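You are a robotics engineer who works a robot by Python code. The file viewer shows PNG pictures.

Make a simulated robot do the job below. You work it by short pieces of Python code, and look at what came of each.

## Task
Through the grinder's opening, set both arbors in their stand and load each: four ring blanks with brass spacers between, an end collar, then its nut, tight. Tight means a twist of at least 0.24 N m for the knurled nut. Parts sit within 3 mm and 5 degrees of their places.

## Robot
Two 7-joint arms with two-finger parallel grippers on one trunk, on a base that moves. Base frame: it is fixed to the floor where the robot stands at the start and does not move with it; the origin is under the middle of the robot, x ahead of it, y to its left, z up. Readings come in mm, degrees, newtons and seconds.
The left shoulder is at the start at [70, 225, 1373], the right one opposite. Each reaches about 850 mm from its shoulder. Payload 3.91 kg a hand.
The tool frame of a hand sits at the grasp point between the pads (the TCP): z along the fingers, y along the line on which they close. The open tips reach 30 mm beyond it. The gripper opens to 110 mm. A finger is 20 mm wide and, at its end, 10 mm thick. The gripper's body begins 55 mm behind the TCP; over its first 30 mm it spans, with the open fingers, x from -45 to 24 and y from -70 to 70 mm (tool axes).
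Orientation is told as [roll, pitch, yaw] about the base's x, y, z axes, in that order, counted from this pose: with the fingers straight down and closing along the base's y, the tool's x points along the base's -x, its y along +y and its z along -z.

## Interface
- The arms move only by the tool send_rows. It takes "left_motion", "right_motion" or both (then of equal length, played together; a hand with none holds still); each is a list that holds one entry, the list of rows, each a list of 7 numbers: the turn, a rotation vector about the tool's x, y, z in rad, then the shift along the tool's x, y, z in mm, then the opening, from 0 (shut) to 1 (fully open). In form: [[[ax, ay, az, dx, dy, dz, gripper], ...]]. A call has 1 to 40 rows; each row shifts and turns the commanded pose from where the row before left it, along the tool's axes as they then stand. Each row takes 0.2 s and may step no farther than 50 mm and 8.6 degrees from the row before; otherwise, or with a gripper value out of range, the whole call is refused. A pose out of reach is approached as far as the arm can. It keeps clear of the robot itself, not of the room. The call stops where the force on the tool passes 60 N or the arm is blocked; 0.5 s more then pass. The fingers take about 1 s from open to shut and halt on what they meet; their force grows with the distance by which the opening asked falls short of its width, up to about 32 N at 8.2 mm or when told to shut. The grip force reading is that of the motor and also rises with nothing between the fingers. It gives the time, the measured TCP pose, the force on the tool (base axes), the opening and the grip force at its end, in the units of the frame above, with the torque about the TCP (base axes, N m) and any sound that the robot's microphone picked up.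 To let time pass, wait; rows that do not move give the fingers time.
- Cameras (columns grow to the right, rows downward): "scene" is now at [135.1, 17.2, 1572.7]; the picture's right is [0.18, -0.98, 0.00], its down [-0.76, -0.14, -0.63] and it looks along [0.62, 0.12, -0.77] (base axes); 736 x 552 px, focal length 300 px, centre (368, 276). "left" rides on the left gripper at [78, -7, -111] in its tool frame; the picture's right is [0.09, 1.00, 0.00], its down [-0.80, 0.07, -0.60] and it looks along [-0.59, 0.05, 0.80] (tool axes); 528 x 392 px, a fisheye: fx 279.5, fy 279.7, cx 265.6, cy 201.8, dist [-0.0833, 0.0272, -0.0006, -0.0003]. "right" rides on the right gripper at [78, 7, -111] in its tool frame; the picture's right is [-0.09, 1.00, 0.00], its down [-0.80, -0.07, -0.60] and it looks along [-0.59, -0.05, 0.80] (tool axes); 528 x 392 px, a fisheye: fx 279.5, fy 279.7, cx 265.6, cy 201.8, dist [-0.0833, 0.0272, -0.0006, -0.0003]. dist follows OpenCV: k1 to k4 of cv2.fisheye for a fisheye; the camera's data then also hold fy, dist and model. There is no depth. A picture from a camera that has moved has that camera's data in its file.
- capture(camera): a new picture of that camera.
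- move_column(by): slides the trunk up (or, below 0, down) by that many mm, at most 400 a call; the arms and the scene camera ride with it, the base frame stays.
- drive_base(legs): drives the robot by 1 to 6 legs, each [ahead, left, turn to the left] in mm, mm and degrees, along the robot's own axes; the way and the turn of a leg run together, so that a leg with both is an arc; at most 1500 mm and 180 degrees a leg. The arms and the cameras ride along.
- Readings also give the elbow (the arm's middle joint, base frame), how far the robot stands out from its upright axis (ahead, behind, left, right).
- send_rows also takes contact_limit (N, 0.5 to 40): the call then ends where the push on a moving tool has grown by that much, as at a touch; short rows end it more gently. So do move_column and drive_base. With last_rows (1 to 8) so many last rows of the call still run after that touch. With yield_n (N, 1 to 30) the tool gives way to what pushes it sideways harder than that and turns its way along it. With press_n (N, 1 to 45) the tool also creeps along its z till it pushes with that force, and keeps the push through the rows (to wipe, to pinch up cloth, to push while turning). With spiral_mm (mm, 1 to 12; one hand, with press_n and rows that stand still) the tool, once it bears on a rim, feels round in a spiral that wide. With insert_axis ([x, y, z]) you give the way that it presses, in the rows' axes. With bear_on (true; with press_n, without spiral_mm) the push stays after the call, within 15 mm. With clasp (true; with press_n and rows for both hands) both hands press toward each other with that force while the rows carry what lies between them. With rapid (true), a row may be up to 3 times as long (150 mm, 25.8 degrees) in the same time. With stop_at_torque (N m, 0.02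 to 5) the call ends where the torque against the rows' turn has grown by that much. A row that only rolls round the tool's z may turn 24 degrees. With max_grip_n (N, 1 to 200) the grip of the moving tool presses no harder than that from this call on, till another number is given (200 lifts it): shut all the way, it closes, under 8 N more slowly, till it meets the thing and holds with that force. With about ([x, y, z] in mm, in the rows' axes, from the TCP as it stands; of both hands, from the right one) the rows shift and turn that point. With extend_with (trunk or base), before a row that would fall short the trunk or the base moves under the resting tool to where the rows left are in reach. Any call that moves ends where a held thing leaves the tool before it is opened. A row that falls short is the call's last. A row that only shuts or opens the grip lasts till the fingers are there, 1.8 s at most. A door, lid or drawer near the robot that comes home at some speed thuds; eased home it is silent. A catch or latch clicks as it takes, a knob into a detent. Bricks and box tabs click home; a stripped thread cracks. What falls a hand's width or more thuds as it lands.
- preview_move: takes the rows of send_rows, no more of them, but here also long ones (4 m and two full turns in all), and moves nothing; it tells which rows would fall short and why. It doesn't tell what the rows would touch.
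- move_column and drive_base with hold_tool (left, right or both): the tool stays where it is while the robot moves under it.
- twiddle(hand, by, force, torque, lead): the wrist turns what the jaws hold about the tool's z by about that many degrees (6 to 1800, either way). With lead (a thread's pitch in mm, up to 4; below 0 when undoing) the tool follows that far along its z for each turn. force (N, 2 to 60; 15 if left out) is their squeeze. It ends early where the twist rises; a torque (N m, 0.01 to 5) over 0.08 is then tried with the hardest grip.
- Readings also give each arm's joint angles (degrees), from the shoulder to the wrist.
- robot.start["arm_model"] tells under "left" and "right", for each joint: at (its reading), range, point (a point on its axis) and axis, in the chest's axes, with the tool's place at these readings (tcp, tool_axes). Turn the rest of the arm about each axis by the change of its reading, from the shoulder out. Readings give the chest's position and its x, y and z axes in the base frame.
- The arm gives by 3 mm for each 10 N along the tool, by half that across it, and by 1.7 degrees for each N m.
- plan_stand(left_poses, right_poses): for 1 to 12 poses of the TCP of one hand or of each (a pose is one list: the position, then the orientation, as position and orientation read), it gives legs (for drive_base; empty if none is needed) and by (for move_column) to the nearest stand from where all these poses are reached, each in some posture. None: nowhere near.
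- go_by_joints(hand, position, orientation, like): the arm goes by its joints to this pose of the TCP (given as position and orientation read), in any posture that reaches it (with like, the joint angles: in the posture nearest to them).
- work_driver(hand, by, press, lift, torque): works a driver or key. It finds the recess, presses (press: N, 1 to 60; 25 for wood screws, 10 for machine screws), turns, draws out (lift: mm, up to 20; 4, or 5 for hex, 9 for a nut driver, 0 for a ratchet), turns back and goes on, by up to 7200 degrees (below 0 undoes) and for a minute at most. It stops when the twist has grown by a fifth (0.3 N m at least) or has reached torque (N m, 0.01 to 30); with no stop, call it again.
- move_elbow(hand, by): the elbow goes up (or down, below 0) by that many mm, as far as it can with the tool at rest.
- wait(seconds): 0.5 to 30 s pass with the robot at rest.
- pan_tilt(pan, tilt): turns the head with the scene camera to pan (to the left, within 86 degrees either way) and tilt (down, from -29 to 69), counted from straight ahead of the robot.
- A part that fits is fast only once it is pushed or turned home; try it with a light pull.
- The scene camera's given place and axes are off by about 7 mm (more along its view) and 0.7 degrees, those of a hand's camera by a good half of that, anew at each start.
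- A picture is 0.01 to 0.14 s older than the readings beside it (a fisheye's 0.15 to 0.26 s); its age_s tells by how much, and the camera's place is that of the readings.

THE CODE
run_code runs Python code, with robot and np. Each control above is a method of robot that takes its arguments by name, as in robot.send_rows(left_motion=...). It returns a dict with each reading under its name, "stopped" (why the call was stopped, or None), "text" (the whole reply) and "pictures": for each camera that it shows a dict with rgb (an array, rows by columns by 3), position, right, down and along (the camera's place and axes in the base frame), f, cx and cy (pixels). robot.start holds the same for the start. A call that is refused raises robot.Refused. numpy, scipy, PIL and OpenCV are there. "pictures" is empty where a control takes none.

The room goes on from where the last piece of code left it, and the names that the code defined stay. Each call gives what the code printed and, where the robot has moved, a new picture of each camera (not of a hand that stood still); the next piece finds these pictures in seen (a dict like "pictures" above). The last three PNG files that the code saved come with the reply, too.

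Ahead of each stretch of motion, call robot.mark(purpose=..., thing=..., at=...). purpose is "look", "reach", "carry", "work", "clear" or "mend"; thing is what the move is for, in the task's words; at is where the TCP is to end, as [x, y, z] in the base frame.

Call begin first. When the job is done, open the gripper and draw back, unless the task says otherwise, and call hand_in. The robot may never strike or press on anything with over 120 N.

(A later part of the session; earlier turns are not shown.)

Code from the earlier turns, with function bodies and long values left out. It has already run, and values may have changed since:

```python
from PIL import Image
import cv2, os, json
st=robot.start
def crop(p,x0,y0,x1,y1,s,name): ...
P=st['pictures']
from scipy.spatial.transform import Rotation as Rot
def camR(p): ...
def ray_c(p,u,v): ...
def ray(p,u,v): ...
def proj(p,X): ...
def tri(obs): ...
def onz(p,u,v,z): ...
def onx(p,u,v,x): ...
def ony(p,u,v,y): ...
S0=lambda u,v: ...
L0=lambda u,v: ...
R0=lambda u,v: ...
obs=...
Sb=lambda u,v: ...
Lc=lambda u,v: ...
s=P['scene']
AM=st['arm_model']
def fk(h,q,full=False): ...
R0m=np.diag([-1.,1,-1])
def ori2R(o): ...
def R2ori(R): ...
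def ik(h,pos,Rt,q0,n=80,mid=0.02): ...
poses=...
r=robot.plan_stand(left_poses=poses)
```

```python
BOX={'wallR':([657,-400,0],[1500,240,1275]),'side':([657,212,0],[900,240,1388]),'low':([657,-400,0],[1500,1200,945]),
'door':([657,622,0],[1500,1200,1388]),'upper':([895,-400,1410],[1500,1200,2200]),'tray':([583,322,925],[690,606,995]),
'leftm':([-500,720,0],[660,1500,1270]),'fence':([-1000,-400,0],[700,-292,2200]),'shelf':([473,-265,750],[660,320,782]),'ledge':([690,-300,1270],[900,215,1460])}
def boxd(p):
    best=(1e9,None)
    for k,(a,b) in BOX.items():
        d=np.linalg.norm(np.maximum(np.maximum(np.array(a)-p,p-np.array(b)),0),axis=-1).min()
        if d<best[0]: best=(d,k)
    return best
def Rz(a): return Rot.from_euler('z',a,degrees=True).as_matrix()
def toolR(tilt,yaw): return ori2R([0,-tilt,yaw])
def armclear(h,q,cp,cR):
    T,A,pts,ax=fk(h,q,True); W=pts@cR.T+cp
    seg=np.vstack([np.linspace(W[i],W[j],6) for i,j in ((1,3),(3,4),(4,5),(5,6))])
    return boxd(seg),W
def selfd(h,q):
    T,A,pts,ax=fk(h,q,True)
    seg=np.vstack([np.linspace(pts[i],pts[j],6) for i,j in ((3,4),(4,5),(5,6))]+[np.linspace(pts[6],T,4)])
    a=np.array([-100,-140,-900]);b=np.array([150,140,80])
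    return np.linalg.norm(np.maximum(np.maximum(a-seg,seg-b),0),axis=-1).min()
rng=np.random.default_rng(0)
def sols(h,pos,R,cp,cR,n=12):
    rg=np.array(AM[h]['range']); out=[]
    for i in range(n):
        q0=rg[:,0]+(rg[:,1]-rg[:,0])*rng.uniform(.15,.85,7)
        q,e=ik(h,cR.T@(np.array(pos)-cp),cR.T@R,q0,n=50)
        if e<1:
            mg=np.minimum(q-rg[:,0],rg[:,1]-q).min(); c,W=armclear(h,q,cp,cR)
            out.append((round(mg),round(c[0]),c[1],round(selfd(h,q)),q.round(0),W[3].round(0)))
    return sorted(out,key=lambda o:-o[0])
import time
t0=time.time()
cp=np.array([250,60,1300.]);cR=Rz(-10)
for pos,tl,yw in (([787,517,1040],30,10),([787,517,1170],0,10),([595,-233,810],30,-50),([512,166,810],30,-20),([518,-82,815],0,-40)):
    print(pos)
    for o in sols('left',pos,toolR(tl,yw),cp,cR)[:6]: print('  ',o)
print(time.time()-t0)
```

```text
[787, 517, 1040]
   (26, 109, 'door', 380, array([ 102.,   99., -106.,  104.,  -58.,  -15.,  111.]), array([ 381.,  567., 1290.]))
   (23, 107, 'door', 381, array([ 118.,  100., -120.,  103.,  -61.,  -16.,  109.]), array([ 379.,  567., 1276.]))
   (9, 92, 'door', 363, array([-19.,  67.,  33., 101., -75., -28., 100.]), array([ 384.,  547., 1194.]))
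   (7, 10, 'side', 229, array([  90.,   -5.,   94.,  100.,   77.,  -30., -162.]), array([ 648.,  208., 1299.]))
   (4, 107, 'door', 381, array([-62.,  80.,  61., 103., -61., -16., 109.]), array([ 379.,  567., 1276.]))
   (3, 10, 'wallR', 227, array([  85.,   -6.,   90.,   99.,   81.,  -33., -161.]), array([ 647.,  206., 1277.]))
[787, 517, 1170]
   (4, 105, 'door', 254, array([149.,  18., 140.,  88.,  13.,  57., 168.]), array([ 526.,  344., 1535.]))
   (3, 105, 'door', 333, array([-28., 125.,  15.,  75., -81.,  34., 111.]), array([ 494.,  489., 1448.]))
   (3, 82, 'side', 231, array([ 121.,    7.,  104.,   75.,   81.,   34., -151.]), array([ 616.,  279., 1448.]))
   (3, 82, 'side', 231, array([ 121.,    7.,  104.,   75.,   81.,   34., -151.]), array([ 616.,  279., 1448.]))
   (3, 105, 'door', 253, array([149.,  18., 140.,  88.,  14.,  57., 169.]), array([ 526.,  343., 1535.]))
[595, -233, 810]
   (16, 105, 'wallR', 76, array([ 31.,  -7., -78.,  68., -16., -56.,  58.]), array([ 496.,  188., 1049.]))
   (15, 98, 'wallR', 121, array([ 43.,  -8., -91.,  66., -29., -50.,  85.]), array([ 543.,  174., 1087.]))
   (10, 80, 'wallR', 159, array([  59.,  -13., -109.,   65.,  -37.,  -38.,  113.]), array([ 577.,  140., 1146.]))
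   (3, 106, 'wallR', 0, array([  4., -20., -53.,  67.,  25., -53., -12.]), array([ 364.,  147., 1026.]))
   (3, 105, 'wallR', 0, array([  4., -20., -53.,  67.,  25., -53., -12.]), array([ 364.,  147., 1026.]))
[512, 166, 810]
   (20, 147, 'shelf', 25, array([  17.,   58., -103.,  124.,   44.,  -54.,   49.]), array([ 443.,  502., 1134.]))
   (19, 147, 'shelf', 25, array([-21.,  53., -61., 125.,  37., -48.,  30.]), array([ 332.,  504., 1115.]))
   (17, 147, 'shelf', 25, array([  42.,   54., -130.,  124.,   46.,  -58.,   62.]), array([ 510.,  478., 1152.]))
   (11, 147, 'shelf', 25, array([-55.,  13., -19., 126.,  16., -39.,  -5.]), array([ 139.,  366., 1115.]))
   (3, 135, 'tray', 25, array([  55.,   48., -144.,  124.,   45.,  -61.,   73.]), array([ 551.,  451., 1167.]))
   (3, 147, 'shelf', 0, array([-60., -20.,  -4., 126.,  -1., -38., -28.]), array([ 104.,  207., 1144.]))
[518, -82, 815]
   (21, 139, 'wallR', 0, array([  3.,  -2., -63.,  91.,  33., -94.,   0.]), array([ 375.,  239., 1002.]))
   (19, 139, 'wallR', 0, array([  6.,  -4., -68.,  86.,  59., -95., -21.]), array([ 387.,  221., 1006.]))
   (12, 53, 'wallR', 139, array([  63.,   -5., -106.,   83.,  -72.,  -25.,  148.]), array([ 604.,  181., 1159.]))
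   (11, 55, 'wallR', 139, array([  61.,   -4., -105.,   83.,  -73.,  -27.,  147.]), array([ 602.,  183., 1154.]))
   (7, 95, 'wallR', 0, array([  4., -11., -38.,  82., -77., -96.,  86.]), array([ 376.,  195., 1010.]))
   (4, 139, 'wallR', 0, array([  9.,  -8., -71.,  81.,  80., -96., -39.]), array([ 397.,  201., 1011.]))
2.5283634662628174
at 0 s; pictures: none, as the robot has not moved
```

```python
print(os.cpu_count())
def bfk(h,Q):
    m=AM[h]; N=len(Q); R=np.tile(np.eye(3),(N,1,1)); t=np.zeros((N,3)); pts=np.zeros((N,7,3)); ax=np.zeros((N,7,3))
    for i in range(7):
        a=np.array(m['axis'][i]); a=a/np.linalg.norm(a); p=np.array(m['point'][i])
        pts[:,i]=R@p+t; ax[:,i]=R@a
        K=np.array([[0,-a[2],a[1]],[a[2],0,-a[0]],[-a[1],a[0],0]]); th=np.radians(Q[:,i]-m['at'][i])[:,None,None]
        Ri=np.eye(3)+np.sin(th)*K+(1-np.cos(th))*(K@K)
        t=np.einsum('nij,nj->ni',R,p-Ri@p)+t; R=R@Ri
    return R@np.array(m['tcp'])+t, R@np.array(m['tool_axes']).T, pts, ax
def bik(h,POS,RT,Q0,n=40,ns=0.0):
    rg=np.array(AM[h]['range']); lo=rg[:,0]+2; hi=rg[:,1]-2; Q=np.clip(Q0.copy(),lo,hi)
    for it in range(n):
        T,A,pts,ax=bfk(h,Q)
        e=np.hstack([POS-T,200*Rot.from_matrix(RT@A.transpose(0,2,1)).as_rotvec()])
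        J=np.concatenate([np.cross(ax,T[:,None]-pts),200*ax],2).transpose(0,2,1)
        JJ=np.linalg.inv(J@J.transpose(0,2,1)+60*np.eye(6)); Jp=J.transpose(0,2,1)@JJ
        dq=np.degrees(np.einsum('nij,nj->ni',Jp,e))
        if ns and it<n-5:
            g=ns*(np.exp(-(Q-rg[:,0])/12)-np.exp(-(rg[:,1]-Q)/12))
            dq+=g-np.einsum('nij,nj->ni',Jp@J,g)
        m=np.abs(dq).max(1,keepdims=True); dq*=np.minimum(1,15/np.maximum(m,1e-9))
        Q=np.clip(Q+dq,lo,hi)
    T,A,pts,ax=bfk(h,Q)
    e=np.hstack([POS-T,200*Rot.from_matrix(RT@A.transpose(0,2,1)).as_rotvec()])
    return Q,np.linalg.norm(e,axis=1),pts,T
def bboxd(W):
    d=np.full(W.shape[0],1e9)
    for k,(a,b) in BOX.items():
        d=np.minimum(d,np.linalg.norm(np.maximum(np.maximum(np.array(a)-W,W-np.array(b)),0),axis=-1).min(1))
    return d
def segs(pts,pairs,n=5):
    return np.concatenate([pts[:,i,None]+(pts[:,j,None]-pts[:,i,None])*np.linspace(0,1,n)[None,:,None] for i,j in pairs],1)
keys={'s1lo':([787,517,1030],30,(0,20,-20)),'s2lo':([787,397,1030],30,(0,-15)),'s1hi':([787,517,1170],30,(0,20,-20)),'s2hi':([787,397,1170],30,(0,-15)),
'S5':([595,-233,795],30,(-30,-50,-65)),'S6':([530,-231,795],30,(-30,-50,-65)),'S1':([512,166,795],30,(0,-30,-60)),'B1':([607,231,800],30,(0,-30)),'B5':([525,32,800],30,(-20,-45,-70)),
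'via':([520,380,1100],30,(0,-30)),
'nut1':([787,517,1120],0,(0,-30,30)),'nut2':([787,397,1120],0,(0,-30,30)),'N1':([590,26,810],0,(0,-15)),'N2':([518,-82,810],0,(0,-30,-60))}
seeds=np.array([[0,30,-10,100,-30,-60,30],[20,10,-70,90,0,-60,40],[-20,90,20,90,-70,0,100]],float)
def evalstand(stands):
    rows=[];meta=[]
    for si,(bx,by,hd,cz) in enumerate(stands):
        cR=Rz(hd);cp=np.array([bx,by,cz])+cR@[4.7,0,0]
        for ki,(k,(pos,tl,yws)) in enumerate(keys.items()):
            for yw in yws:
                R=cR.T@toolR(tl,yw);p=cR.T@(np.array(pos)-cp)
                for q in seeds: rows.append((p,R,q,cp,cR));meta.append((si,ki,yw))
    POS,RT,Q0,CP,CR=[np.array(a) for a in zip(*rows)];meta=np.array(meta)
    Q,e,pts,T=bik('left',POS,RT,Q0,n=35,ns=25)
    rg=np.array(AM['left']['range']);mg=np.minimum(Q-rg[:,0],rg[:,1]-Q).min(1)
    W=np.einsum('nij,nkj->nki',CR,segs(pts,((1,3),(3,4))))+CP[:,None]
    cl=bboxd(W); sg=segs(pts,((3,4),(4,5),(5,6)))
    sd=np.linalg.norm(np.maximum(np.maximum(np.array([-100,-120,-900])-sg,sg-np.array([120,120,80])),0),axis=-1).min(1)
    sc=np.where(e<2,np.minimum(np.minimum(mg,(cl-70)/2),np.minimum((sd-50)/2,Q[:,3]-25)),-e/5-5)
    out=np.zeros((len(stands),len(keys)));best={}
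    for si in range(len(stands)):
        for ki in range(len(keys)):
            I=np.where((meta[:,0]==si)&(meta[:,1]==ki))[0];i=I[sc[I].argmax()];out[si,ki]=sc[i];best[si,ki]=(meta[i,2],Q[i].round(0),round(mg[i]),round(cl[i]),round(sd[i]))
    return out,best
stands=[(bx,by,hd,cz) for bx in (180,240,300) for by in (0,70,140) for hd in (0,-15,-30) for cz in (1230,1300,1370)]
t0=time.time();out,best=evalstand(stands);print(time.time()-t0)
print(list(keys))
for i in np.argsort(-out[:,:10].min(1))[:20]: print(stands[i],out[i].round(0))
```

```text
2
8.921545505523682
['s1lo', 's2lo', 's1hi', 's2hi', 'S5', 'S6', 'S1', 'B1', 'B5', 'via', 'nut1', 'nut2', 'N1', 'N2']
(180, 0, 0, 1370) [27. 29. 23. 22.  8. 15. 42. 37. 50.  8.  8. -7. 18. 10.]
(240, 0, 0, 1370) [28. 24. 34. 33. 14. 10. 38. 37. 39.  4.  9.  9. 17. 14.]
(180, 0, -15, 1370) [29. 40. 16. 13. 25. 30. 38. 34. 44.  3. 16. 20. 21. 19.]
(240, 0, -15, 1370) [22. 25. 11.  6. 26. 23. 36. 29. 29.  2. 27. 24. 21. 16.]
(180, 0, -30, 1370) [ 30.  29.   2.   2.  35.  44.  37.  18.  38.  11.   9. -15.  19.  31.]
(180, 0, 0, 1300) [ 29.  23.  24.  22.  15.  20.  34.  35.  39.   2.  -6. -14.   8.  -7.]
(300, 0, -15, 1370) [ 21.  20.   2.   2.  19.   8.  34.  28.   1.   3. -16. -21.  15.  11.]
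(240, 0, -30, 1370) [ 27.  23.  -6.  -6.  28.  27.  35.  17.  29.  11. -12. -20.  18.  21.]
(300, 0, 0, 1370) [29. 36. 13. 27. 12. -7. 34. 37.  9. -7. 19. 18.  8.  7.]
(180, 70, -30, 1370) [ 29.  21.  11.   6.  28.  31.  36.  27.  41.  -8. -12. -18.  19.  22.]
(180, 70, -15, 1370) [27. 29. 14. 30. 11. 16. 36. 34. 45. -8. 20. 16. 17. 14.]
(240, 0, 0, 1300) [26. 26. 29. 31. 18. 22. 27. 29. 32. -9.  6.  7.  7.  3.]
(180, 0, -30, 1300) [ 23.  10.   5. -10.  39.  42.  25.  18.  24.  -7.  19. -24.  22.  13.]
(180, 70, 0, 1230) [ 23.  18.  19.  16.   3.   7.  22.  26.  32. -11. -18. -21.   5. -13.]
(300, 0, -30, 1370) [ 23.  20.   8. -11.  13.   7.  32.  25.   7.   7. -17. -24.  16.  13.]
(180, 70, -30, 1300) [  9.  11.   3. -11.  29.  34.  22.  18.  27. -12. -21.  21.  22.  10.]
(240, 70, -30, 1370) [ 25.  25.   5.  -5.  27.  28.  30.  27.  18. -12. -17. -23.  19.  11.]
(300, 70, -30, 1370) [ 20.  19. -11. -10.  16.  12.  26.  27. -12. -11. -21. -26.  11.   9.]
(180, 0, 0, 1230) [ 23.  22.  19.  19.  16.  21.  22.  26.  28. -14. -12. -21.   7.  -9.]
(180, 70, 0, 1300) [ 27.  20.  23.  19. -15.   5.  34.  35.  40.  -8. -12. -15.   5. -13.]
at 0 s; pictures: none, as the robot has not moved
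```

```python
keys['via']=([540,330,1080],30,(0,-15,-30))
keys['via2']=([540,400,1180],30,(0,-15,-30))
keys['A1']=([525,287,905],30,(0,));keys['A2']=([590,288,905],30,(0,))
keys['A1v']=([525,287,905],0,(0,));keys['A2v']=([590,288,905],0,(90,));keys['A2v-']=([590,288,905],0,(-90,))
stands=[(190,0,-12,1373),(170,0,-12,1373),(190,0,0,1373),(190,0,-12,1420)]
out,best=evalstand(stands)
for si in range(len(stands)):
    print(stands[si])
    for ki,k in enumerate(keys): print('  ',k,round(out[si,ki]),best[si,ki])
```

```text
(190, 0, -12, 1373)
   s1lo 30 (np.int64(20), array([ -0.,  83., -14.,  81., -47., -15., 108.]), 37, 131, 400)
   s2lo 30 (np.int64(-15), array([ -4.,  74.,  -2.,  89., -54., -11.,  78.]), 30, 177, 392)
   s1hi 16 (np.int64(20), array([ 34.,  18.,  55.,  91., -34., -99.,   6.]), 16, 151, 238)
   s2hi 17 (np.int64(0), array([-13.,  90.,  18.,  99., -67., -10., 109.]), 17, 170, 398)
   S5 22 (np.int64(-50), array([ 26.,  -1., -73.,  58.,  -9., -42.,  46.]), 22, 133, 117)
   S6 27 (np.int64(-65), array([ 25.,   4., -78.,  67., -14., -40.,  42.]), 27, 164, 114)
   S1 38 (np.int64(-30), array([ -2.,  62., -72., 106.,  15., -30.,  56.]), 38, 190, 153)
   B1 34 (np.int64(0), array([-28.,  36., -16.,  99.,   0., -39.,  49.]), 38, 139, 212)
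   B5 45 (np.int64(-70), array([-14.,  34., -33.,  99., -29., -32.,  13.]), 45, 172, 158)
   via 6 (np.int64(-30), array([-58.,  34.,  64., 138., -77., -11.,  64.]), 6, 285, 286)
   nut1 14 (np.int64(-30), array([-52., 132.,  -2.,  60., -42.,  49.,  85.]), 14, 142, 348)
   nut2 17 (np.int64(30), array([-49., 129.,  17.,  75., -58.,  33., 150.]), 17, 121, 350)
   N1 21 (np.int64(0), array([ -5.,   5., -19.,  88., -22., -81.,  52.]), 28, 112, 102)
   N2 16 (np.int64(-60), array([  4.,   5., -41.,  82., -38., -79.,  30.]), 28, 139, 81)
   via2 -12 (np.int64(-15), array([-64.,  40.,  93., 137., -82.,   4.,  85.]), 2, 273, 312)
   A1 18 (np.int64(0), array([ -8.,  90., -68., 126.,  20., -40.,  89.]), 18, 220, 217)
   A2 24 (np.int64(0), array([-15.,  86., -45., 120.,  -0., -38.,  98.]), 24, 170, 252)
   A1v 26 (np.int64(0), array([-14.,  79., -26., 117., -58., -27., 123.]), 26, 136, 271)
   A2v 19 (np.int64(90), array([-15.,  -4.,  22., 111.,  19., -96.,  61.]), 19, 130, 90)
   A2v- 10 (np.int64(-90), array([ 14.,  74., -45., 106., -65., -23.,  32.]), 19, 90, 320)
(170, 0, -12, 1373)
   s1lo 26 (np.int64(20), array([ 16.,  29.,  44.,  75., -51., -69.,  38.]), 33, 123, 261)
   s2lo 28 (np.int64(-15), array([  8.,  71.,  -9.,  84., -56., -13.,  75.]), 28, 175, 385)
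   s1hi 30 (np.int64(20), array([-12., 104.,   2.,  83., -54.,  -1., 121.]), 30, 150, 394)
   s2hi 33 (np.int64(-15), array([-12., 103.,   4.,  94., -51.,   9.,  99.]), 33, 181, 395)
   S5 21 (np.int64(-50), array([ 28.,  -2., -71.,  54., -11., -40.,  46.]), 21, 134, 120)
   S6 27 (np.int64(-65), array([ 26.,   4., -76.,  64., -16., -38.,  42.]), 27, 164, 123)
   S1 40 (np.int64(-30), array([ -2.,  61., -68., 104.,  11., -30.,  57.]), 40, 190, 166)
   B1 34 (np.int64(0), array([-25.,  34., -15.,  97.,  -3., -40.,  48.]), 41, 139, 221)
   B5 48 (np.int64(-70), array([-11.,  33., -31.,  96., -32., -32.,  13.]), 48, 172, 178)
   via 8 (np.int64(-30), array([-56.,  39.,  62., 135., -76., -12.,  67.]), 8, 283, 304)
   nut1 9 (np.int64(-30), array([-57., 135.,  -5.,  55., -33.,  55.,  92.]), 9, 151, 343)
   nut2 13 (np.int64(30), array([-53., 132.,  18.,  69., -57.,  37., 149.]), 13, 118, 344)
   N1 21 (np.int64(0), array([ -2.,   4., -17.,  84., -24., -81.,  53.]), 27, 112, 103)
   N2 18 (np.int64(-60), array([  6.,   4., -39.,  79., -40., -79.,  30.]), 27, 139, 86)
   via2 -10 (np.int64(-15), array([-64.,  44.,  90., 135., -82.,   2.,  86.]), 2, 261, 327)
   A1 20 (np.int64(0), array([-10.,  89., -61., 124.,  13., -40.,  93.]), 20, 219, 226)
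   A2 27 (np.int64(0), array([-39.,  24.,  17., 117., -28., -47.,  47.]), 27, 177, 231)
   A1v 23 (np.int64(0), array([ -4.,  77., -33., 114., -61., -26., 123.]), 23, 137, 286)
   A2v 19 (np.int64(90), array([-12.,  -3.,  22., 108.,  16., -96.,  64.]), 19, 128, 95)
   A2v- 10 (np.int64(-90), array([ 22.,  72., -51., 103., -66., -22.,  31.]), 18, 89, 336)
(190, 0, 0, 1373)
   s1lo 27 (np.int64(20), array([ 24.,  24.,  26.,  73., -46., -69.,  36.]), 38, 124, 245)
   s2lo 29 (np.int64(0), array([ 23.,   9.,  30.,  84., -55., -76.,  25.]), 29, 166, 178)
   s1hi 25 (np.int64(0), array([-41., 120.,  18.,  80., -36.,  18., 113.]), 25, 127, 365)
   s2hi 24 (np.int64(-15), array([-41., 123.,  24.,  92., -36.,  15., 111.]), 24, 175, 359)
   S5 9 (np.int64(-65), array([ 32., -14., -77.,  41., -22., -29.,  35.]), 9, 108, 104)
   S6 16 (np.int64(-65), array([ 26.,  -7., -81.,  56., -17., -36.,  36.]), 16, 170, 89)
   S1 42 (np.int64(-30), array([-23.,  38., -31., 102.,  -8., -32.,  26.]), 42, 208, 148)
   B1 37 (np.int64(0), array([-14.,  31., -26.,  94.,  -3., -42.,  41.]), 50, 144, 188)
   B5 50 (np.int64(-70), array([  2.,  31., -48.,  92., -34., -32.,  15.]), 50, 171, 160)
   via 9 (np.int64(-30), array([-48.,  57.,  46., 135., -70., -13.,  73.]), 9, 238, 294)
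   nut1 6 (np.int64(30), array([  52.,   23.,   24.,   53.,  -18., -109.,   15.]), 6, 123, 284)
   nut2 -8 (np.int64(30), array([  42.,   12.,   16.,   72.,   -5., -113.,   15.]), 2, 112, 231)
   N1 18 (np.int64(-15), array([  6.,   2., -30.,  77., -28., -80.,  43.]), 25, 106, 88)
   N2 8 (np.int64(-60), array([ 11.,  -2., -50.,  72., -37., -78.,  26.]), 21, 144, 66)
   via2 -6 (np.int64(-15), array([-57.,  61.,  77., 135., -82.,  -1.,  92.]), 2, 227, 330)
   A1 21 (np.int64(0), array([-43.,  34.,   3., 123., -17., -46.,  45.]), 21, 235, 203)
   A2 29 (np.int64(0), array([-28.,  32.,   1., 115., -27., -50.,  48.]), 29, 175, 230)
   A1v 17 (np.int64(0), array([ 37.,  67., -71., 111., -67., -28., 124.]), 17, 136, 269)
   A2v 18 (np.int64(90), array([ -8.,   0.,   7., 105.,  13., -97.,  70.]), 18, 126, 108)
   A2v- 9 (np.int64(-90), array([ 52.,  60., -82.,  99., -67., -21.,  33.]), 17, 88, 322)
(190, 0, -12, 1420)
   s1lo 28 (np.int64(20), array([  2.,  75., -15.,  76., -44., -18., 100.]), 40, 127, 392)
   s2lo 35 (np.int64(-15), array([ -1.,  69.,  -7.,  84., -49., -13.,  72.]), 35, 175, 382)
   s1hi 23 (np.int64(20), array([ 29.,  17.,  57.,  88., -44., -92.,  15.]), 23, 142, 229)
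   s2hi 25 (np.int64(0), array([-16.,  89.,  13.,  99., -59., -11., 107.]), 25, 172, 399)
   S5 16 (np.int64(-50), array([ 28.,  -7., -76.,  42.,  -7., -32.,  47.]), 16, 137, 100)
   S6 22 (np.int64(-65), array([ 23.,  -1., -78.,  54., -10., -32.,  37.]), 22, 171, 100)
   S1 50 (np.int64(-30), array([ -1.,  55., -74.,  94.,  16., -26.,  55.]), 50, 193, 153)
   B1 36 (np.int64(0), array([-23.,  33., -21.,  89.,   3., -33.,  47.]), 43, 141, 207)
   B5 54 (np.int64(-70), array([-10.,  31., -37.,  88., -24., -26.,   9.]), 54, 177, 158)
   via 11 (np.int64(-30), array([-54.,  29.,  55., 132., -73., -17.,  54.]), 11, 291, 265)
   nut1 7 (np.int64(-30), array([-59., 131.,  -3.,  59., -32.,  48.,  92.]), 7, 147, 351)
   nut2 12 (np.int64(-30), array([-54., 132.,  12.,  76., -46.,  34.,  97.]), 12, 124, 347)
   N1 19 (np.int64(0), array([ -1.,   7., -23.,  77., -21., -72.,  55.]), 30, 108, 111)
   N2 23 (np.int64(-60), array([ 10.,   7., -49.,  71., -35., -69.,  34.]), 30, 134, 96)
   via2 2 (np.int64(0), array([-61.,  35.,  80., 140., -82., -14.,  94.]), 2, 293, 292)
   A1 27 (np.int64(0), array([ -7.,  81., -70., 117.,  21., -38.,  85.]), 27, 223, 217)
   A2 33 (np.int64(0), array([-11.,  77., -51., 111.,   4., -37.,  91.]), 33, 173, 252)
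   A1v 29 (np.int64(0), array([-15.,  70., -26., 109., -55., -32., 113.]), 29, 143, 271)
   A2v 17 (np.int64(90), array([ -9.,  -6.,  39.,  99., -55., -88., 119.]), 17, 118, 87)
   A2v- 14 (np.int64(-90), array([  5.,  65., -37.,  98., -62., -29.,  22.]), 22, 97, 320)
at 0 s; pictures: none, as the robot has not moved
```

```python
from PIL import ImageDraw
def overlay(p,box,s,name,lines=(),pts=(),gamma=1.0):
    x0,y0,x1,y1=box
    rgb=p['rgb'][y0:y1,x0:x1]
    if gamma!=1: rgb=(255*(rgb/255.)**gamma).astype(np.uint8)
    im=Image.fromarray(rgb).resize((int((x1-x0)*s),int((y1-y0)*s)),Image.BICUBIC); d=ImageDraw.Draw(im)
    f=lambda X:[tuple(a) for a in (proj(p,X)-[x0,y0]+.5)*s]
    for L,c in lines: d.line(f(L),fill=c,width=1)
    for X,c in pts:
        u,v=f(X)[0]; d.line([u-5,v,u+5,v],fill=c); d.line([u,v-5,u,v+5],fill=c)
    if name: im.save(name)
    return im
def boxlines(T,R,a,b,c):
    L=[]
    import itertools
    cs=list(itertools.product(*zip(a,b)))
    for i,p in enumerate(cs):
        for q in cs[i+1:]:
            if sum(x!=y for x,y in zip(p,q))==1: L.append((np.linspace(T+R@p,T+R@q,8),c))
    return L
T=np.array(st['left_position']);R=ori2R(st['left_orientation'])
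L=boxlines(T,R,(-45,-70,-85),(24,70,-55),'red')+boxlines(T,R,(-10,-65,-55),(10,-55,30),'lime')+boxlines(T,R,(-10,55,-55),(10,65,30),'lime')
overlay(P['scene'],(60,40,270,240),5,'a.png',L,[(T+R@[0,0,-135],'cyan'),(T+R@[0,0,-190],'cyan'),(T+R@[78,-7,-111],'cyan')],gamma=.6)
T=np.array(st['right_position']);R=ori2R(st['right_orientation'])
L=boxlines(T,R,(-45,-70,-85),(24,70,-55),'red')+boxlines(T,R,(-10,-65,-55),(10,-55,30),'lime')+boxlines(T,R,(-10,55,-55),(10,65,30),'lime')
overlay(P['scene'],(380,290,530,430),6,'b.png',L,[(T+R@[0,0,-135],'cyan'),(T+R@[0,0,-190],'cyan'),(T+R@[78,7,-111],'cyan')],gamma=.6)
T=np.array(st['left_position']);R=ori2R(st['left_orientation'])
L=boxlines(T,R,(-45,-70,-85),(24,70,-55),'red')+boxlines(T,R,(-10,-65,-55),(10,-55,30),'lime')+boxlines(T,R,(-10,55,-55),(10,65,30),'lime')
overlay(P['left'],(0,0,528,392),2.5,'c.png',L,[(T,'cyan'),(T+R@[0,0,25],'cyan')],gamma=.6)
```

```text
at 0 s; pictures: a.png, b.png, c.png
```

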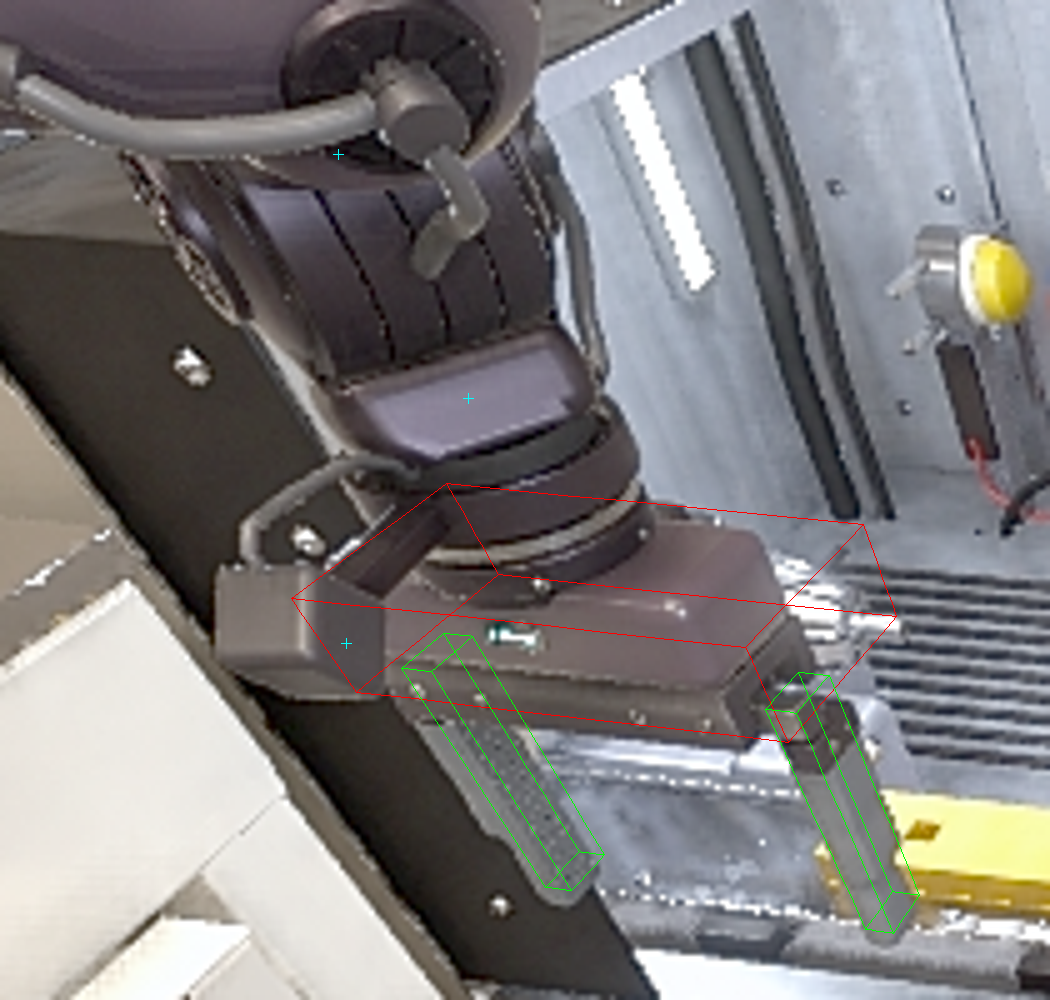

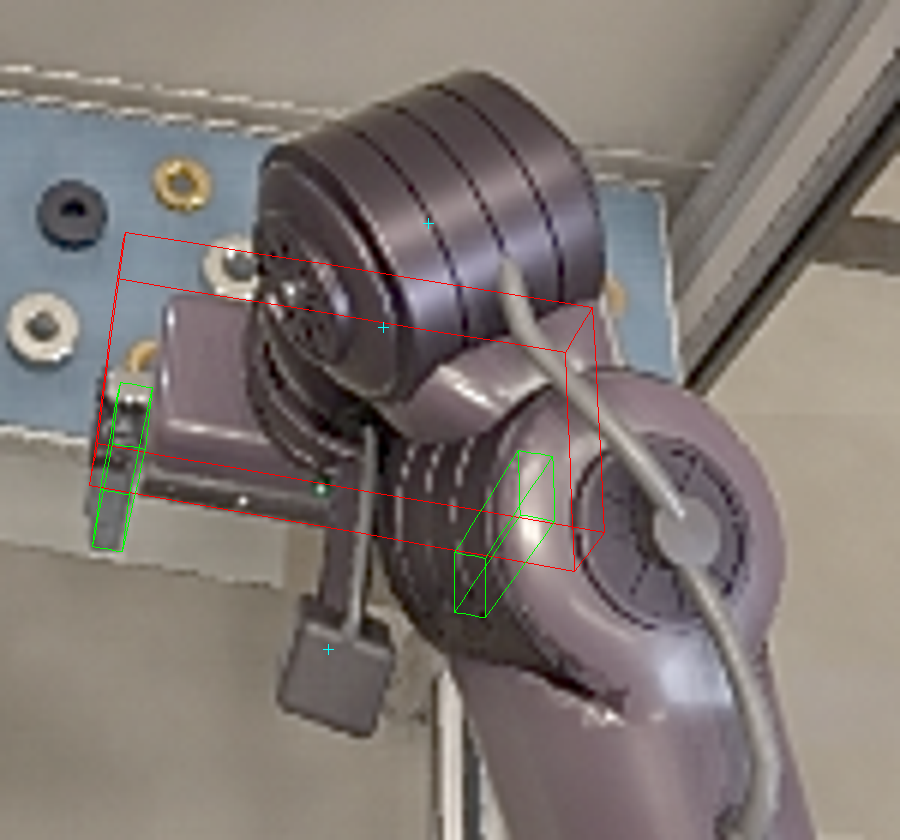

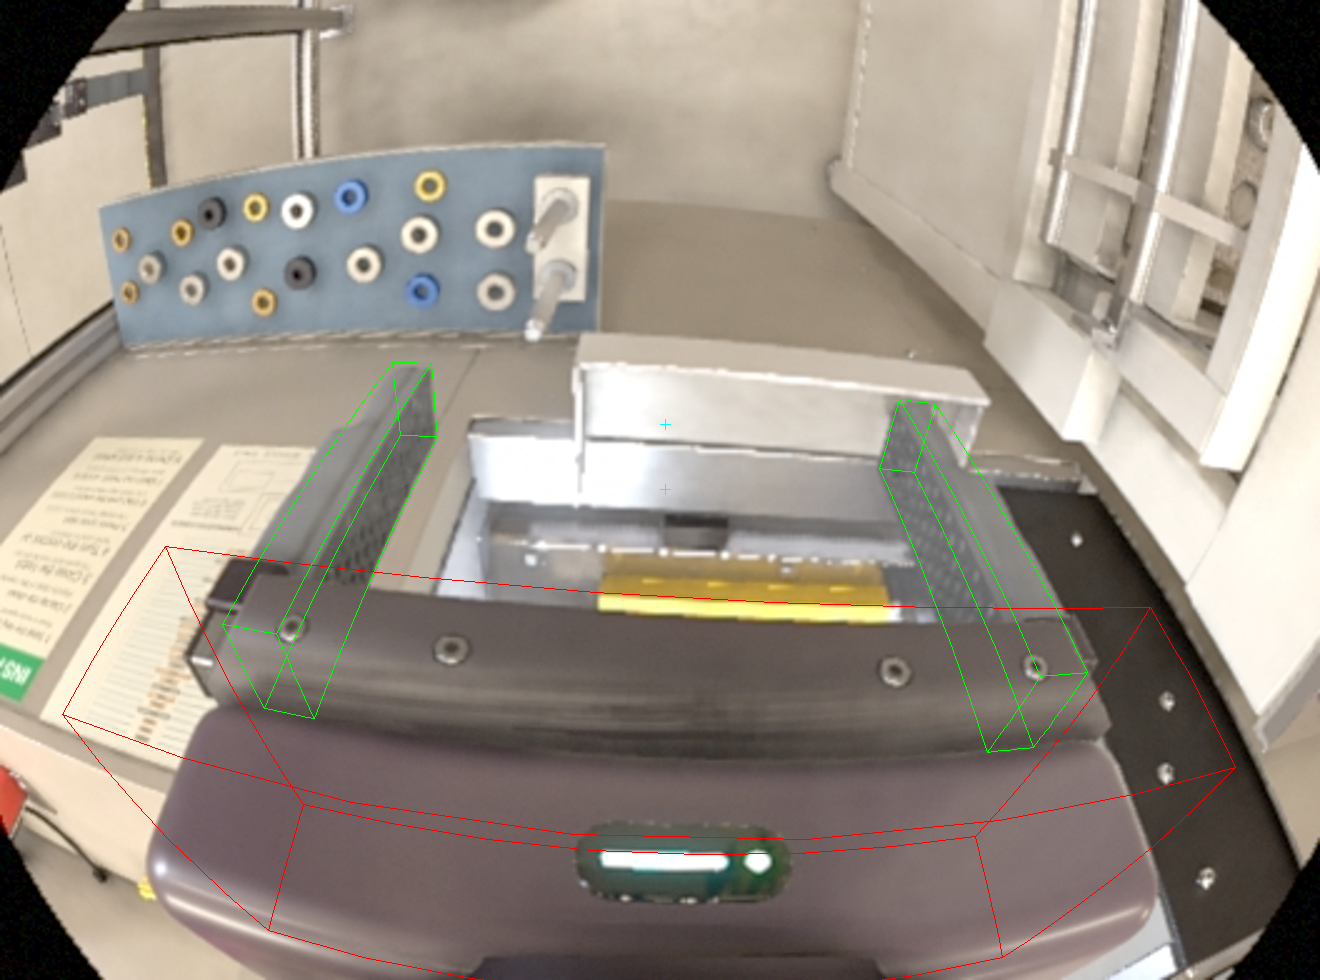

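```python
def tp(c,tl,yw,d=24): return list(np.array(c,float)-toolR(tl,yw)@[0,0,d])
keys={'s1lo':([772,517,1040],38,(0,15,-15)),'s2lo':([772,397,1040],38,(0,-15)),'s1hi':([772,517,1170],38,(0,15,-15)),'s2hi':([772,397,1170],38,(0,-15)),
'S5':([587,-222,807],35,(-45,-60)),'S6':([522,-220,807],35,(-45,-60)),'S1':([498,166,807],35,(0,-30,-60)),'B1':([593,231,807],38,(0,-30)),'B5':([512,38,807],38,(-20,-45,-70)),
'via':([560,270,1040],38,(0,-15,-30)),'via2':([660,400,1130],38,(0,-15)),'A1':([515,287,890],40,(0,)),'A1pre':([480,287,930],40,(0,)),'A2':([580,288,890],40,(0,)),'Aup':([550,288,1100],40,(0,)),
'nut1':([787,517,1125],0,(0,-30,30)),'nut2':([787,397,1125],0,(0,-30,30)),'N1':([590,26,810],0,(0,-15)),'N2':([518,-82,810],0,(0,-30,-60))}
stands=[(bx,by,hd,cz) for bx in (60,100,140,180) for by in (20,50) for hd in (0,-10,-20,-30) for cz in (1320,1373,1430)]
t0=time.time();out,best=evalstand(stands);print(time.time()-t0)
print(list(keys))
for i in np.argsort(-out[:,:15].min(1))[:15]: print(stands[i],out[i].round(0))
print()
for i in np.argsort(-out.min(1))[:8]: print(stands[i],out[i].round(0))
```

```text
13.502933502197266
['s1lo', 's2lo', 's1hi', 's2hi', 'S5', 'S6', 'S1', 'B1', 'B5', 'via', 'via2', 'A1', 'A1pre', 'A2', 'Aup', 'nut1', 'nut2', 'N1', 'N2']
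(60, 20, -30, 1430) [ 40.  49.  34.  24.  16.  29.  56.  43.  59.  24.  23.  42.  32.  47.  10. -11.  13.  19.  34.]
(60, 20, -10, 1320) [33. 32. 32. 26. 18. 24. 45. 49. 48. 20. 24. 24. 14. 34.  8. -9.  8. 21. 17.]
(60, 20, -20, 1373) [33. 38. 36. 38. 22. 31. 46. 48. 51. 21. 18. 31. 20. 38.  7. -6.  9. 20. 26.]
(100, 20, -20, 1430) [34. 54. 28. 30.  9. 25. 54. 51. 59. 22. 23. 39. 29. 45.  7.  8.  8. 19. 29.]
(60, 50, -10, 1320) [31. 34. 30. 24. 10. 18. 44. 49. 47. 18. 34. 23. 12. 33.  6. -7.  8. 19. 14.]
(100, 20, 0, 1320) [33. 33. 31. 22.  8. 16. 44. 48. 46. 18. 37. 23. 12. 33.  6. -7.  8. 17. 10.]
(60, 50, -20, 1373) [31. 36. 35. 41. 12. 26. 46. 49. 52. 19. 19. 30. 19. 37.  5.  0.  6. 20. 23.]
(100, 20, -30, 1430) [38. 45. 29. 20. 25. 35. 53. 40. 56. 20. 19. 37. 26. 44.  5. 14. 17. 18. 34.]
(100, 20, -10, 1373) [32. 31. 33. 30. 15. 22. 47. 52. 51. 18. 24. 29. 19. 36.  5.  1.  6. 21. 21.]
(60, 50, -30, 1430) [39. 48. 25. 24.  5. 22. 55. 47. 58. 24. 24. 40. 30. 46.  8.  4. 10. 18. 30.]
(60, 20, -30, 1373) [39. 41. 17. 16. 35. 42. 47. 39. 50. 18. 16. 30. 20. 36.  4. -1. 13. 20. 31.]
(60, 20, -20, 1320) [ 32.  33.  29.  31.  31.  34.  39.  44.  46.  16.  12.  21.  11.  30.   3. -18.   3.  23.  21.]
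(100, 50, -10, 1373) [31. 34. 31. 29.  3. 16. 47. 53. 53. 16. 25. 28. 18. 36.  3. 10.  5. 19. 17.]
(140, 20, 0, 1373) [32. 33. 32. 21.  6. 14. 47. 52. 49. 16. 32. 28. 18. 36.  3.  7.  5. 19. 12.]
(100, 50, -30, 1430) [38. 45. 28. 20. 16. 29. 53. 40. 56. 18. 20. 37. 25. 42.  2. 13. 18. 17. 31.]

(100, 20, -20, 1430) [34. 54. 28. 30.  9. 25. 54. 51. 59. 22. 23. 39. 29. 45.  7.  8.  8. 19. 29.]
(100, 20, -30, 1430) [38. 45. 29. 20. 25. 35. 53. 40. 56. 20. 19. 37. 26. 44.  5. 14. 17. 18. 34.]
(60, 50, -30, 1430) [39. 48. 25. 24.  5. 22. 55. 47. 58. 24. 24. 40. 30. 46.  8.  4. 10. 18. 30.]
(100, 50, -10, 1373) [31. 34. 31. 29.  3. 16. 47. 53. 53. 16. 25. 28. 18. 36.  3. 10.  5. 19. 17.]
(140, 20, 0, 1373) [32. 33. 32. 21.  6. 14. 47. 52. 49. 16. 32. 28. 18. 36.  3.  7.  5. 19. 12.]
(100, 50, -30, 1430) [38. 45. 28. 20. 16. 29. 53. 40. 56. 18. 20. 37. 25. 42.  2. 13. 18. 17. 31.]
(60, 50, -30, 1373) [38. 41. 17. 16. 28. 37. 45. 39. 50. 16. 13. 28. 19. 34.  2. 11. 14. 19. 29.]
(100, 20, -10, 1373) [32. 31. 33. 30. 15. 22. 47. 52. 51. 18. 24. 29. 19. 36.  5.  1.  6. 21. 21.]
at 0 s; pictures: none, as the robot has not moved
```

```python
from scipy.spatial.transform import Slerp
cur=dict(st)
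LOG=[]   # (tag, pictures)
def upd(r,show=True):
    for k,v in r.items():
        if k!='pictures': cur[k]=v
    if show: brief(r)
    return r
def brief(r,h='left'):
    g=lambda k:r.get(h+'_'+k)
    print('t',r.get('clock'),'stop',r.get('stopped'),'| pos',g('position'),'ori',g('orientation'),'F',g('force'),'M',g('ft_torque'),'w',g('width'),'gf',g('finger_force'))
    print('   q',g('joint angles'),'elbow',g('elbow'),'chest',r.get('chest position'))
    known=('clock','left_','right_','trunk travel','robot x','stands out','chest','head pan')
    for l in r['text'].split('\n'):
        if l.strip() and not l.startswith(known): print('   >>',l)
def pose(h='left'): return np.array(cur[h+'_position'],float),ori2R(cur[h+'_orientation'])
def dense(T0,R0,g0,wps,rad=60):
    # wps: (pos,R,grip[,corner radius]); returns dense path with rounded corners
    Ps=[np.array(T0,float)]+[np.array(w[0],float) for w in wps]; Rs=[R0]+[w[1] for w in wps]; Gs=[g0]+[w[2] for w in wps]
    rads=[0]+[w[3] if len(w)>3 else rad for w in wps]
    n=len(Ps)-1; sl=Slerp(np.arange(n+1),Rot.from_matrix(np.array(Rs)))
    Ls=[max(np.linalg.norm(Ps[i+1]-Ps[i]),1e-6) for i in range(n)]
    fa=[0]*(n+1);fb=[0]*(n+1)
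    for i in range(1,n): fa[i]=min(.5,rads[i]/Ls[i-1]); fb[i]=min(.5,rads[i]/Ls[i])
    X=[];U=[]
    lin=lambda u:np.array([np.interp(u,np.arange(n+1),[p[k] for p in Ps]) for k in range(3)]).T
    for i in range(n):
        u=np.linspace(i+fb[i],i+1-fa[i+1],40); X.append(lin(u));U.append(u)
        if i<n-1:
            t=np.linspace(0,1,30)[:,None];a=lin(i+1-fa[i+1]);b=Ps[i+1];c=lin(i+1+fb[i+1])
            X.append((1-t)**2*a+2*t*(1-t)*b+t*t*c);t=t[:,0];U.append((1-t)**2*(i+1-fa[i+1])+2*t*(1-t)*(i+1)+t*t*(i+1+fb[i+1]))
    X=np.vstack(X);U=np.clip(np.concatenate(U),0,n)
    return X,U,sl,Gs
def path(T0,R0,g0,wps,v=44,av=7.0,acc=16,n=None,rad=60,endacc=None):
    X,U,sl,Gs=dense(T0,R0,g0,wps,rad)
    Rr=sl(U); da=np.degrees((Rr[:-1].inv()*Rr[1:]).magnitude())
    ds=np.maximum(np.linalg.norm(np.diff(X,axis=0),axis=1),da*v/av)+1e-9; S=np.r_[0,np.cumsum(ds)]
    ea=endacc or acc
    ss=np.linspace(0,S[-1],2001); sm=(ss[1:]+ss[:-1])/2
    vv=np.minimum(v,np.minimum(np.sqrt(2*acc*sm),np.sqrt(2*ea*(S[-1]-sm)))); tt=np.r_[0,np.cumsum(np.diff(ss)/vv)]
    N=max(int(np.ceil(tt[-1])),n or 1); sk=np.interp(np.linspace(0,tt[-1],N+1)[1:],tt,ss)
    out=[]
    for s_ in sk:
        u=np.interp(s_,S,U); out.append((np.array([np.interp(s_,S,X[:,k]) for k in range(3)]),sl(u).as_matrix(),float(np.interp(u,np.arange(len(Gs)),Gs))))
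    return out
def torows(T0,R0,ps):
    rows=[];T,R=np.array(T0,float),R0
    for p,Rn,g in ps:
        rows.append([float(x) for x in np.r_[Rot.from_matrix(R.T@Rn).as_rotvec(),R.T@(p-T),min(1,max(0,g/110))]]);T,R=p,Rn
    return rows
G={'left':110.,'right':110.}
def mk(wps,h='left',**k):
    T,R=pose(h); return torows(T,R,path(T,R,G[h],wps,**k))
def send(rows,h='left',show=True,**k):
    r=robot.send_rows(**{h+'_motion':[rows]},**k); G[h]=rows[-1][6]*110; return upd(r,show)
wl=[([455,300,1080],toolR(22,0),80),([465,287,950],toolR(40,0),50)]
wr=[([200,-150,740],toolR(0,0),110)]
rl=mk(wl);rr=mk(wr,'right');n=max(len(rl),len(rr));rl=mk(wl,n=n);rr=mk(wr,'right',n=n);print(n)
r=robot.preview_move(left_motion=[rl],right_motion=[rr]);print(r['text'],r.keys())
```

```text
11
left hand would fall short: row 10, 11 (row 10: joint 1, 2 at its end (1 is at the shoulder); short by 5.0 mm and 1.0 degrees; another posture of the arm reaches the last pose; with extend_with the robot looks for a place from which the rows are in reach) dict_keys(['stopped', 'text', 'left hand would fall short', 'pictures'])
at 0 s; pictures: scene
```

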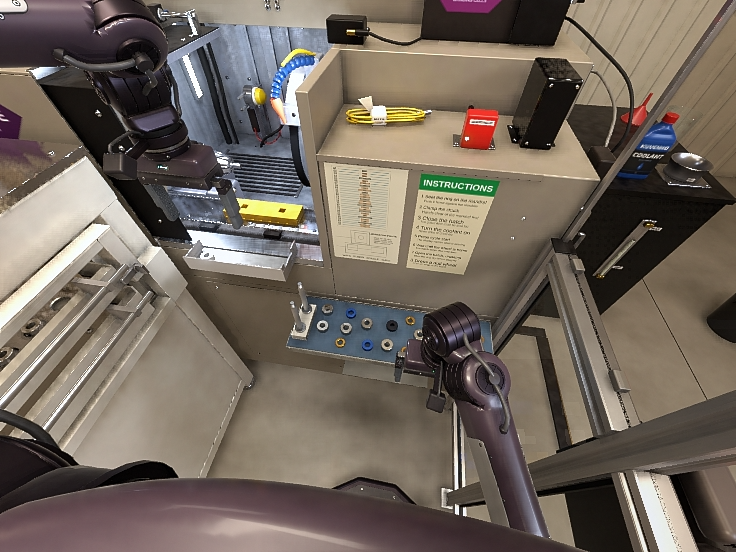

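```python
out,best=evalstand([(110,35,-22,1408)])
for ki,k in enumerate(keys): print('  ',k,round(out[0,ki]),best[0,ki])
cp=np.array(cur['chest position']);cR=np.eye(3)
for o in sols('left',[465,287,950],toolR(40,0),cp,cR,20): print(o)
```

```text
s1lo 37 (np.int64(15), array([-15.,  97., -27.,  80., -17.,  -7., 123.]), 49, 144, 402)
   s2lo 43 (np.int64(0), array([-23.,  65.,  17.,  90., -40., -25.,  83.]), 43, 194, 377)
   s1hi 22 (np.int64(15), array([-30.,  69.,  47.,  84., -62., -28.,  93.]), 22, 121, 388)
   s2hi 23 (np.int64(0), array([-31.,  72.,  40.,  97., -61., -24.,  97.]), 23, 191, 392)
   S5 20 (np.int64(-45), array([ 27.,  -1., -62.,  45.,  -1., -32.,  42.]), 22, 171, 121)
   S6 29 (np.int64(-60), array([ 25.,   6., -70.,  57.,  -7., -30.,  42.]), 29, 198, 138)
   S1 48 (np.int64(-30), array([ -1.,  59., -73.,  96.,  22., -27.,  62.]), 48, 215, 180)
   B1 45 (np.int64(0), array([-21.,  41., -28.,  88.,  15., -32.,  59.]), 45, 172, 223)
   B5 53 (np.int64(-45), array([  7.,  45., -71.,  91.,  12., -26.,  49.]), 53, 214, 155)
   via 16 (np.int64(-30), array([-44.,  21.,  43., 128., -60., -28.,  48.]), 16, 276, 224)
   via2 18 (np.int64(0), array([-43.,  46.,  56., 117., -66., -31.,  88.]), 18, 240, 330)
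   A1 33 (np.int64(0), array([  1.,  77., -83., 111.,  41., -41.,  84.]), 33, 244, 224)
   A1pre 24 (np.int64(0), array([  3.,  82., -92., 120.,  52., -42.,  77.]), 24, 245, 207)
   A2 38 (np.int64(0), array([ -1.,  77., -68., 106.,  24., -39.,  91.]), 38, 183, 266)
   Aup -7 (np.int64(0), array([-43.,  10.,  46., 142., -59., -50.,  69.]), 2, 294, 169)
   nut1 12 (np.int64(-30), array([  45.,   43.,   44.,   40.,  -45., -103.,  -22.]), 12, 95, 336)
   nut2 11 (np.int64(-30), array([-55., 132.,   4.,  64., -42.,  44., 100.]), 11, 117, 348)
   N1 19 (np.int64(0), array([  6.,   6., -11.,  70., -25., -74.,  56.]), 29, 107, 129)
   N2 29 (np.int64(-60), array([ 15.,   6., -36.,  64., -41., -69.,  35.]), 29, 133, 128)
(30, 216, 'tray', 186, array([-21.,  22.,   3., 114., -22., -50.,  35.]), array([  -9.,  341., 1108.]))
(30, 215, 'leftm', 237, array([ 22.,  72., -63., 114., -10., -41.,  89.]), array([ 120.,  505., 1275.]))
(30, 214, 'leftm', 237, array([ 28.,  73., -70., 114.,  -9., -41.,  90.]), array([ 127.,  506., 1282.]))
(30, 216, 'tray', 178, array([-21.,  19.,   5., 114., -22., -50.,  31.]), array([ -11.,  325., 1102.]))
(30, 216, 'tray', 236, array([ -5.,  62., -30., 114., -14., -43.,  76.]), array([  74.,  486., 1224.]))
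(30, 216, 'tray', 183, array([-21.,  21.,   4., 114., -22., -50.,  34.]), array([ -10.,  336., 1106.]))
(30, 216, 'tray', 236, array([ -8.,  60., -27., 114., -15., -43.,  73.]), array([  66.,  481., 1216.]))
(30, 216, 'tray', 237, array([  4.,  67., -42., 114., -12., -42.,  81.]), array([  94.,  497., 1247.]))
(25, 216, 'tray', 97, array([-19.,   2.,  13., 114., -21., -53.,  12.]), array([ -10.,  240., 1085.]))
(17, 216, 'tray', 56, array([-18.,  -6.,  17., 114., -20., -55.,   2.]), array([  -3.,  198., 1084.]))
(15, 216, 'tray', 48, array([-18.,  -8.,  18., 114., -20., -55.,  -0.]), array([  -1.,  191., 1084.]))
(12, 216, 'tray', 30, array([-17., -11.,  20., 114., -19., -56.,  -5.]), array([   4.,  173., 1086.]))
(10, 216, 'tray', 24, array([-16., -13.,  21., 114., -19., -56.,  -6.]), array([   6.,  166., 1086.]))
(8, 216, 'tray', 15, array([-16., -15.,  21., 114., -18., -56.,  -9.]), array([   9.,  158., 1088.]))
(6, 216, 'tray', 3, array([-15., -17.,  23., 114., -17., -57., -12.]), array([  14.,  146., 1090.]))
(4, 216, 'tray', 0, array([-14., -19.,  24., 114., -17., -57., -15.]), array([  18.,  136., 1092.]))
at 0 s; pictures: none, as the robot has not moved
```

```python
q1,e=ik('left',np.array([465,287,950])-cp,toolR(40,0),[-13,50,-18,114,-17,-45,65]);print(q1,e)
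q0=np.array(cur['left_joint angles'])
for u in np.linspace(0,1,9):
    q=q0+(q1-q0)*u;T,A,pts,ax=fk('left',q,True);print((T+cp).round(),R2ori(A).round(),'elbow',(pts[3]+cp).round(),boxd((T+cp)[None]))
rr=mk(wr,'right');print(len(rr),robot.preview_move(right_motion=[rr])['text'])
qr,e=ik('right',np.array([200,-150,740])-cp,toolR(0,0),cur['right_joint angles']);print(qr,e,fk('right',qr,True)[2]+cp)
```

```text
[-14.46  52.05 -16.67 114.08 -16.95 -44.3   65.04] 0.0024257541406050563
[ 480.  368. 1267.] [ 0. -0.  0.] elbow [ 190.  428. 1561.] (np.float64(217.9201763238211), 'wallR')
[ 486.  412. 1222.] [-1. -7. -4.] elbow [ 166.  466. 1527.] (np.float64(241.98943971943436), 'wallR')
[ 488.  439. 1173.] [ -1. -14.  -8.] elbow [ 142.  496. 1485.] (np.float64(201.45774371565025), 'tray')
[ 488.  450. 1122.] [ -1. -21. -10.] elbow [ 119.  515. 1439.] (np.float64(158.48598964788903), 'tray')
[ 486.  444. 1073.] [  1. -28. -11.] elbow [  97.  525. 1388.] (np.float64(124.24442804683808), 'tray')
[ 483.  423. 1029.] [  2. -33. -10.] elbow [  78.  524. 1335.] (np.float64(105.35181379969309), 'tray')
[479. 388. 993.] [  2. -37.  -8.] elbow [  62.  512. 1283.] (np.float64(103.79540486611876), 'tray')
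[473. 342. 966.] [  2. -40.  -5.] elbow [  50.  490. 1233.] (np.float64(109.61067449007953), 'tray')
[465. 287. 950.] [  0. -40.  -0.] elbow [  42.  459. 1186.] (np.float64(123.08094298904082), 'tray')
11 every row is in reach
[-28.47  22.99 -29.72  97.31  -7.53 -61.47  43.38] 0.046948870188667904 [[  70.5  -154.3  1373.5 ]
 [  70.5  -224.3  1373.4 ]
 [  31.19 -259.41 1300.36]
 [ -46.98 -331.97 1118.41]
 [ 152.13 -195.2   965.86]
 [ 199.97 -149.91  930.03]
 [ 199.99 -149.91  875.03]]
at 0 s; pictures: scene
```

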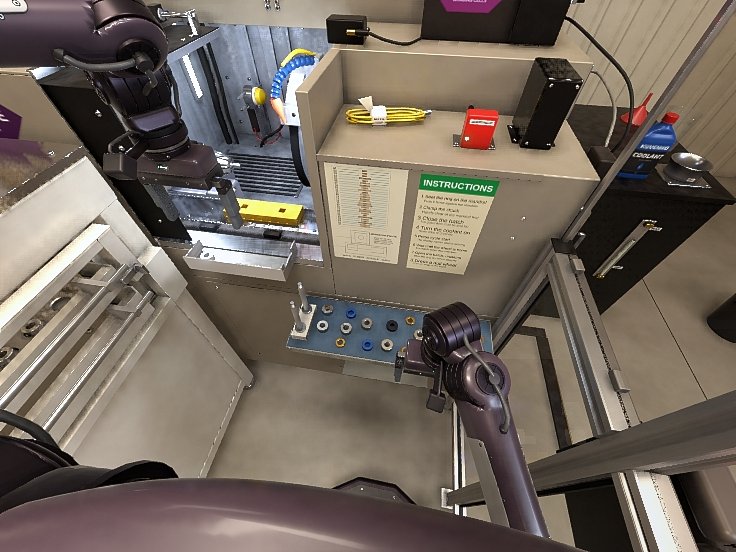

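```python
cp=np.array(cur['chest position'])
for uv in ((458,498),(462,552),(458,410)): print(onz(s,*uv,0))
for q in ([-25,-1,-8,80,-5,-55,35],[-28,-1,-8,85,0,-57,10],[-22,0,-8,70,0,-48,10]):
    T,A,pts,ax=fk('right',q,True); W=np.vstack([pts,T])+cp
    print(q,(T+cp).round(),R2ori(A).round()); print(W[[3,4,5,7]].round().tolist(), '->', ((W[[3,4,5,7]]@Rz(-22).T)+[110,35,35]).round().tolist())
q0=np.array(cur['right_joint angles']);qp=np.array([-28,-1,-8,85,0,-57,10.])
for u in np.linspace(0,1,6):
    q=q0+(qp-q0)*u;T,A,pts,ax=fk('right',q,True);print((T+cp).round(),R2ori(A).round(),'elbow',(pts[3]+cp).round())
```

```text
[ 277.09 -344.22    0.  ]
[ 108.91 -358.94    0.  ]
[ 634.77 -345.26    0.  ]
[-25, -1, -8, 80, -5, -55, 35] [ 241. -135.  685.] [  6.   3. -24.]
[[-37.0, -216.0, 1093.0], [183.0, -176.0, 916.0], [243.0, -159.0, 874.0], [241.0, -135.0, 685.0]] -> [[-6.0, -151.0, 1128.0], [214.0, -197.0, 951.0], [276.0, -203.0, 909.0], [283.0, -181.0, 720.0]]
[-28, -1, -8, 85, 0, -57, 10] [ 237. -149.  700.] [ 5.  0. -3.]
[[-52.0, -216.0, 1099.0], [175.0, -176.0, 930.0], [237.0, -165.0, 889.0], [237.0, -149.0, 700.0]] -> [[-19.0, -146.0, 1134.0], [206.0, -193.0, 965.0], [268.0, -207.0, 924.0], [274.0, -192.0, 735.0]]
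[-22, 0, -8, 70, 0, -48, 10] [ 229. -165.  644.] [ 3.  0. -3.]
[[-23.0, -221.0, 1088.0], [174.0, -185.0, 884.0], [229.0, -175.0, 834.0], [229.0, -165.0, 644.0]] -> [[6.0, -162.0, 1123.0], [202.0, -201.0, 919.0], [257.0, -213.0, 869.0], [261.0, -203.0, 679.0]]
[ 369.  -63. 1002.] [ 0. -0. -0.] elbow [  58. -202. 1074.]
[365. -66. 939.] [ 4.  1. -0.] elbow [  36. -205. 1075.]
[351. -76. 874.] [ 6.  2. -1.] elbow [  13. -207. 1079.]
[325. -94. 811.] [ 7.  2. -2.] elbow [  -9. -210. 1084.]
[ 287. -118.  752.] [ 7.  1. -3.] elbow [ -31. -213. 1090.]
[ 237. -149.  700.] [ 5.  0. -3.] elbow [ -52. -216. 1099.]
at 0 s; pictures: none, as the robot has not moved
```

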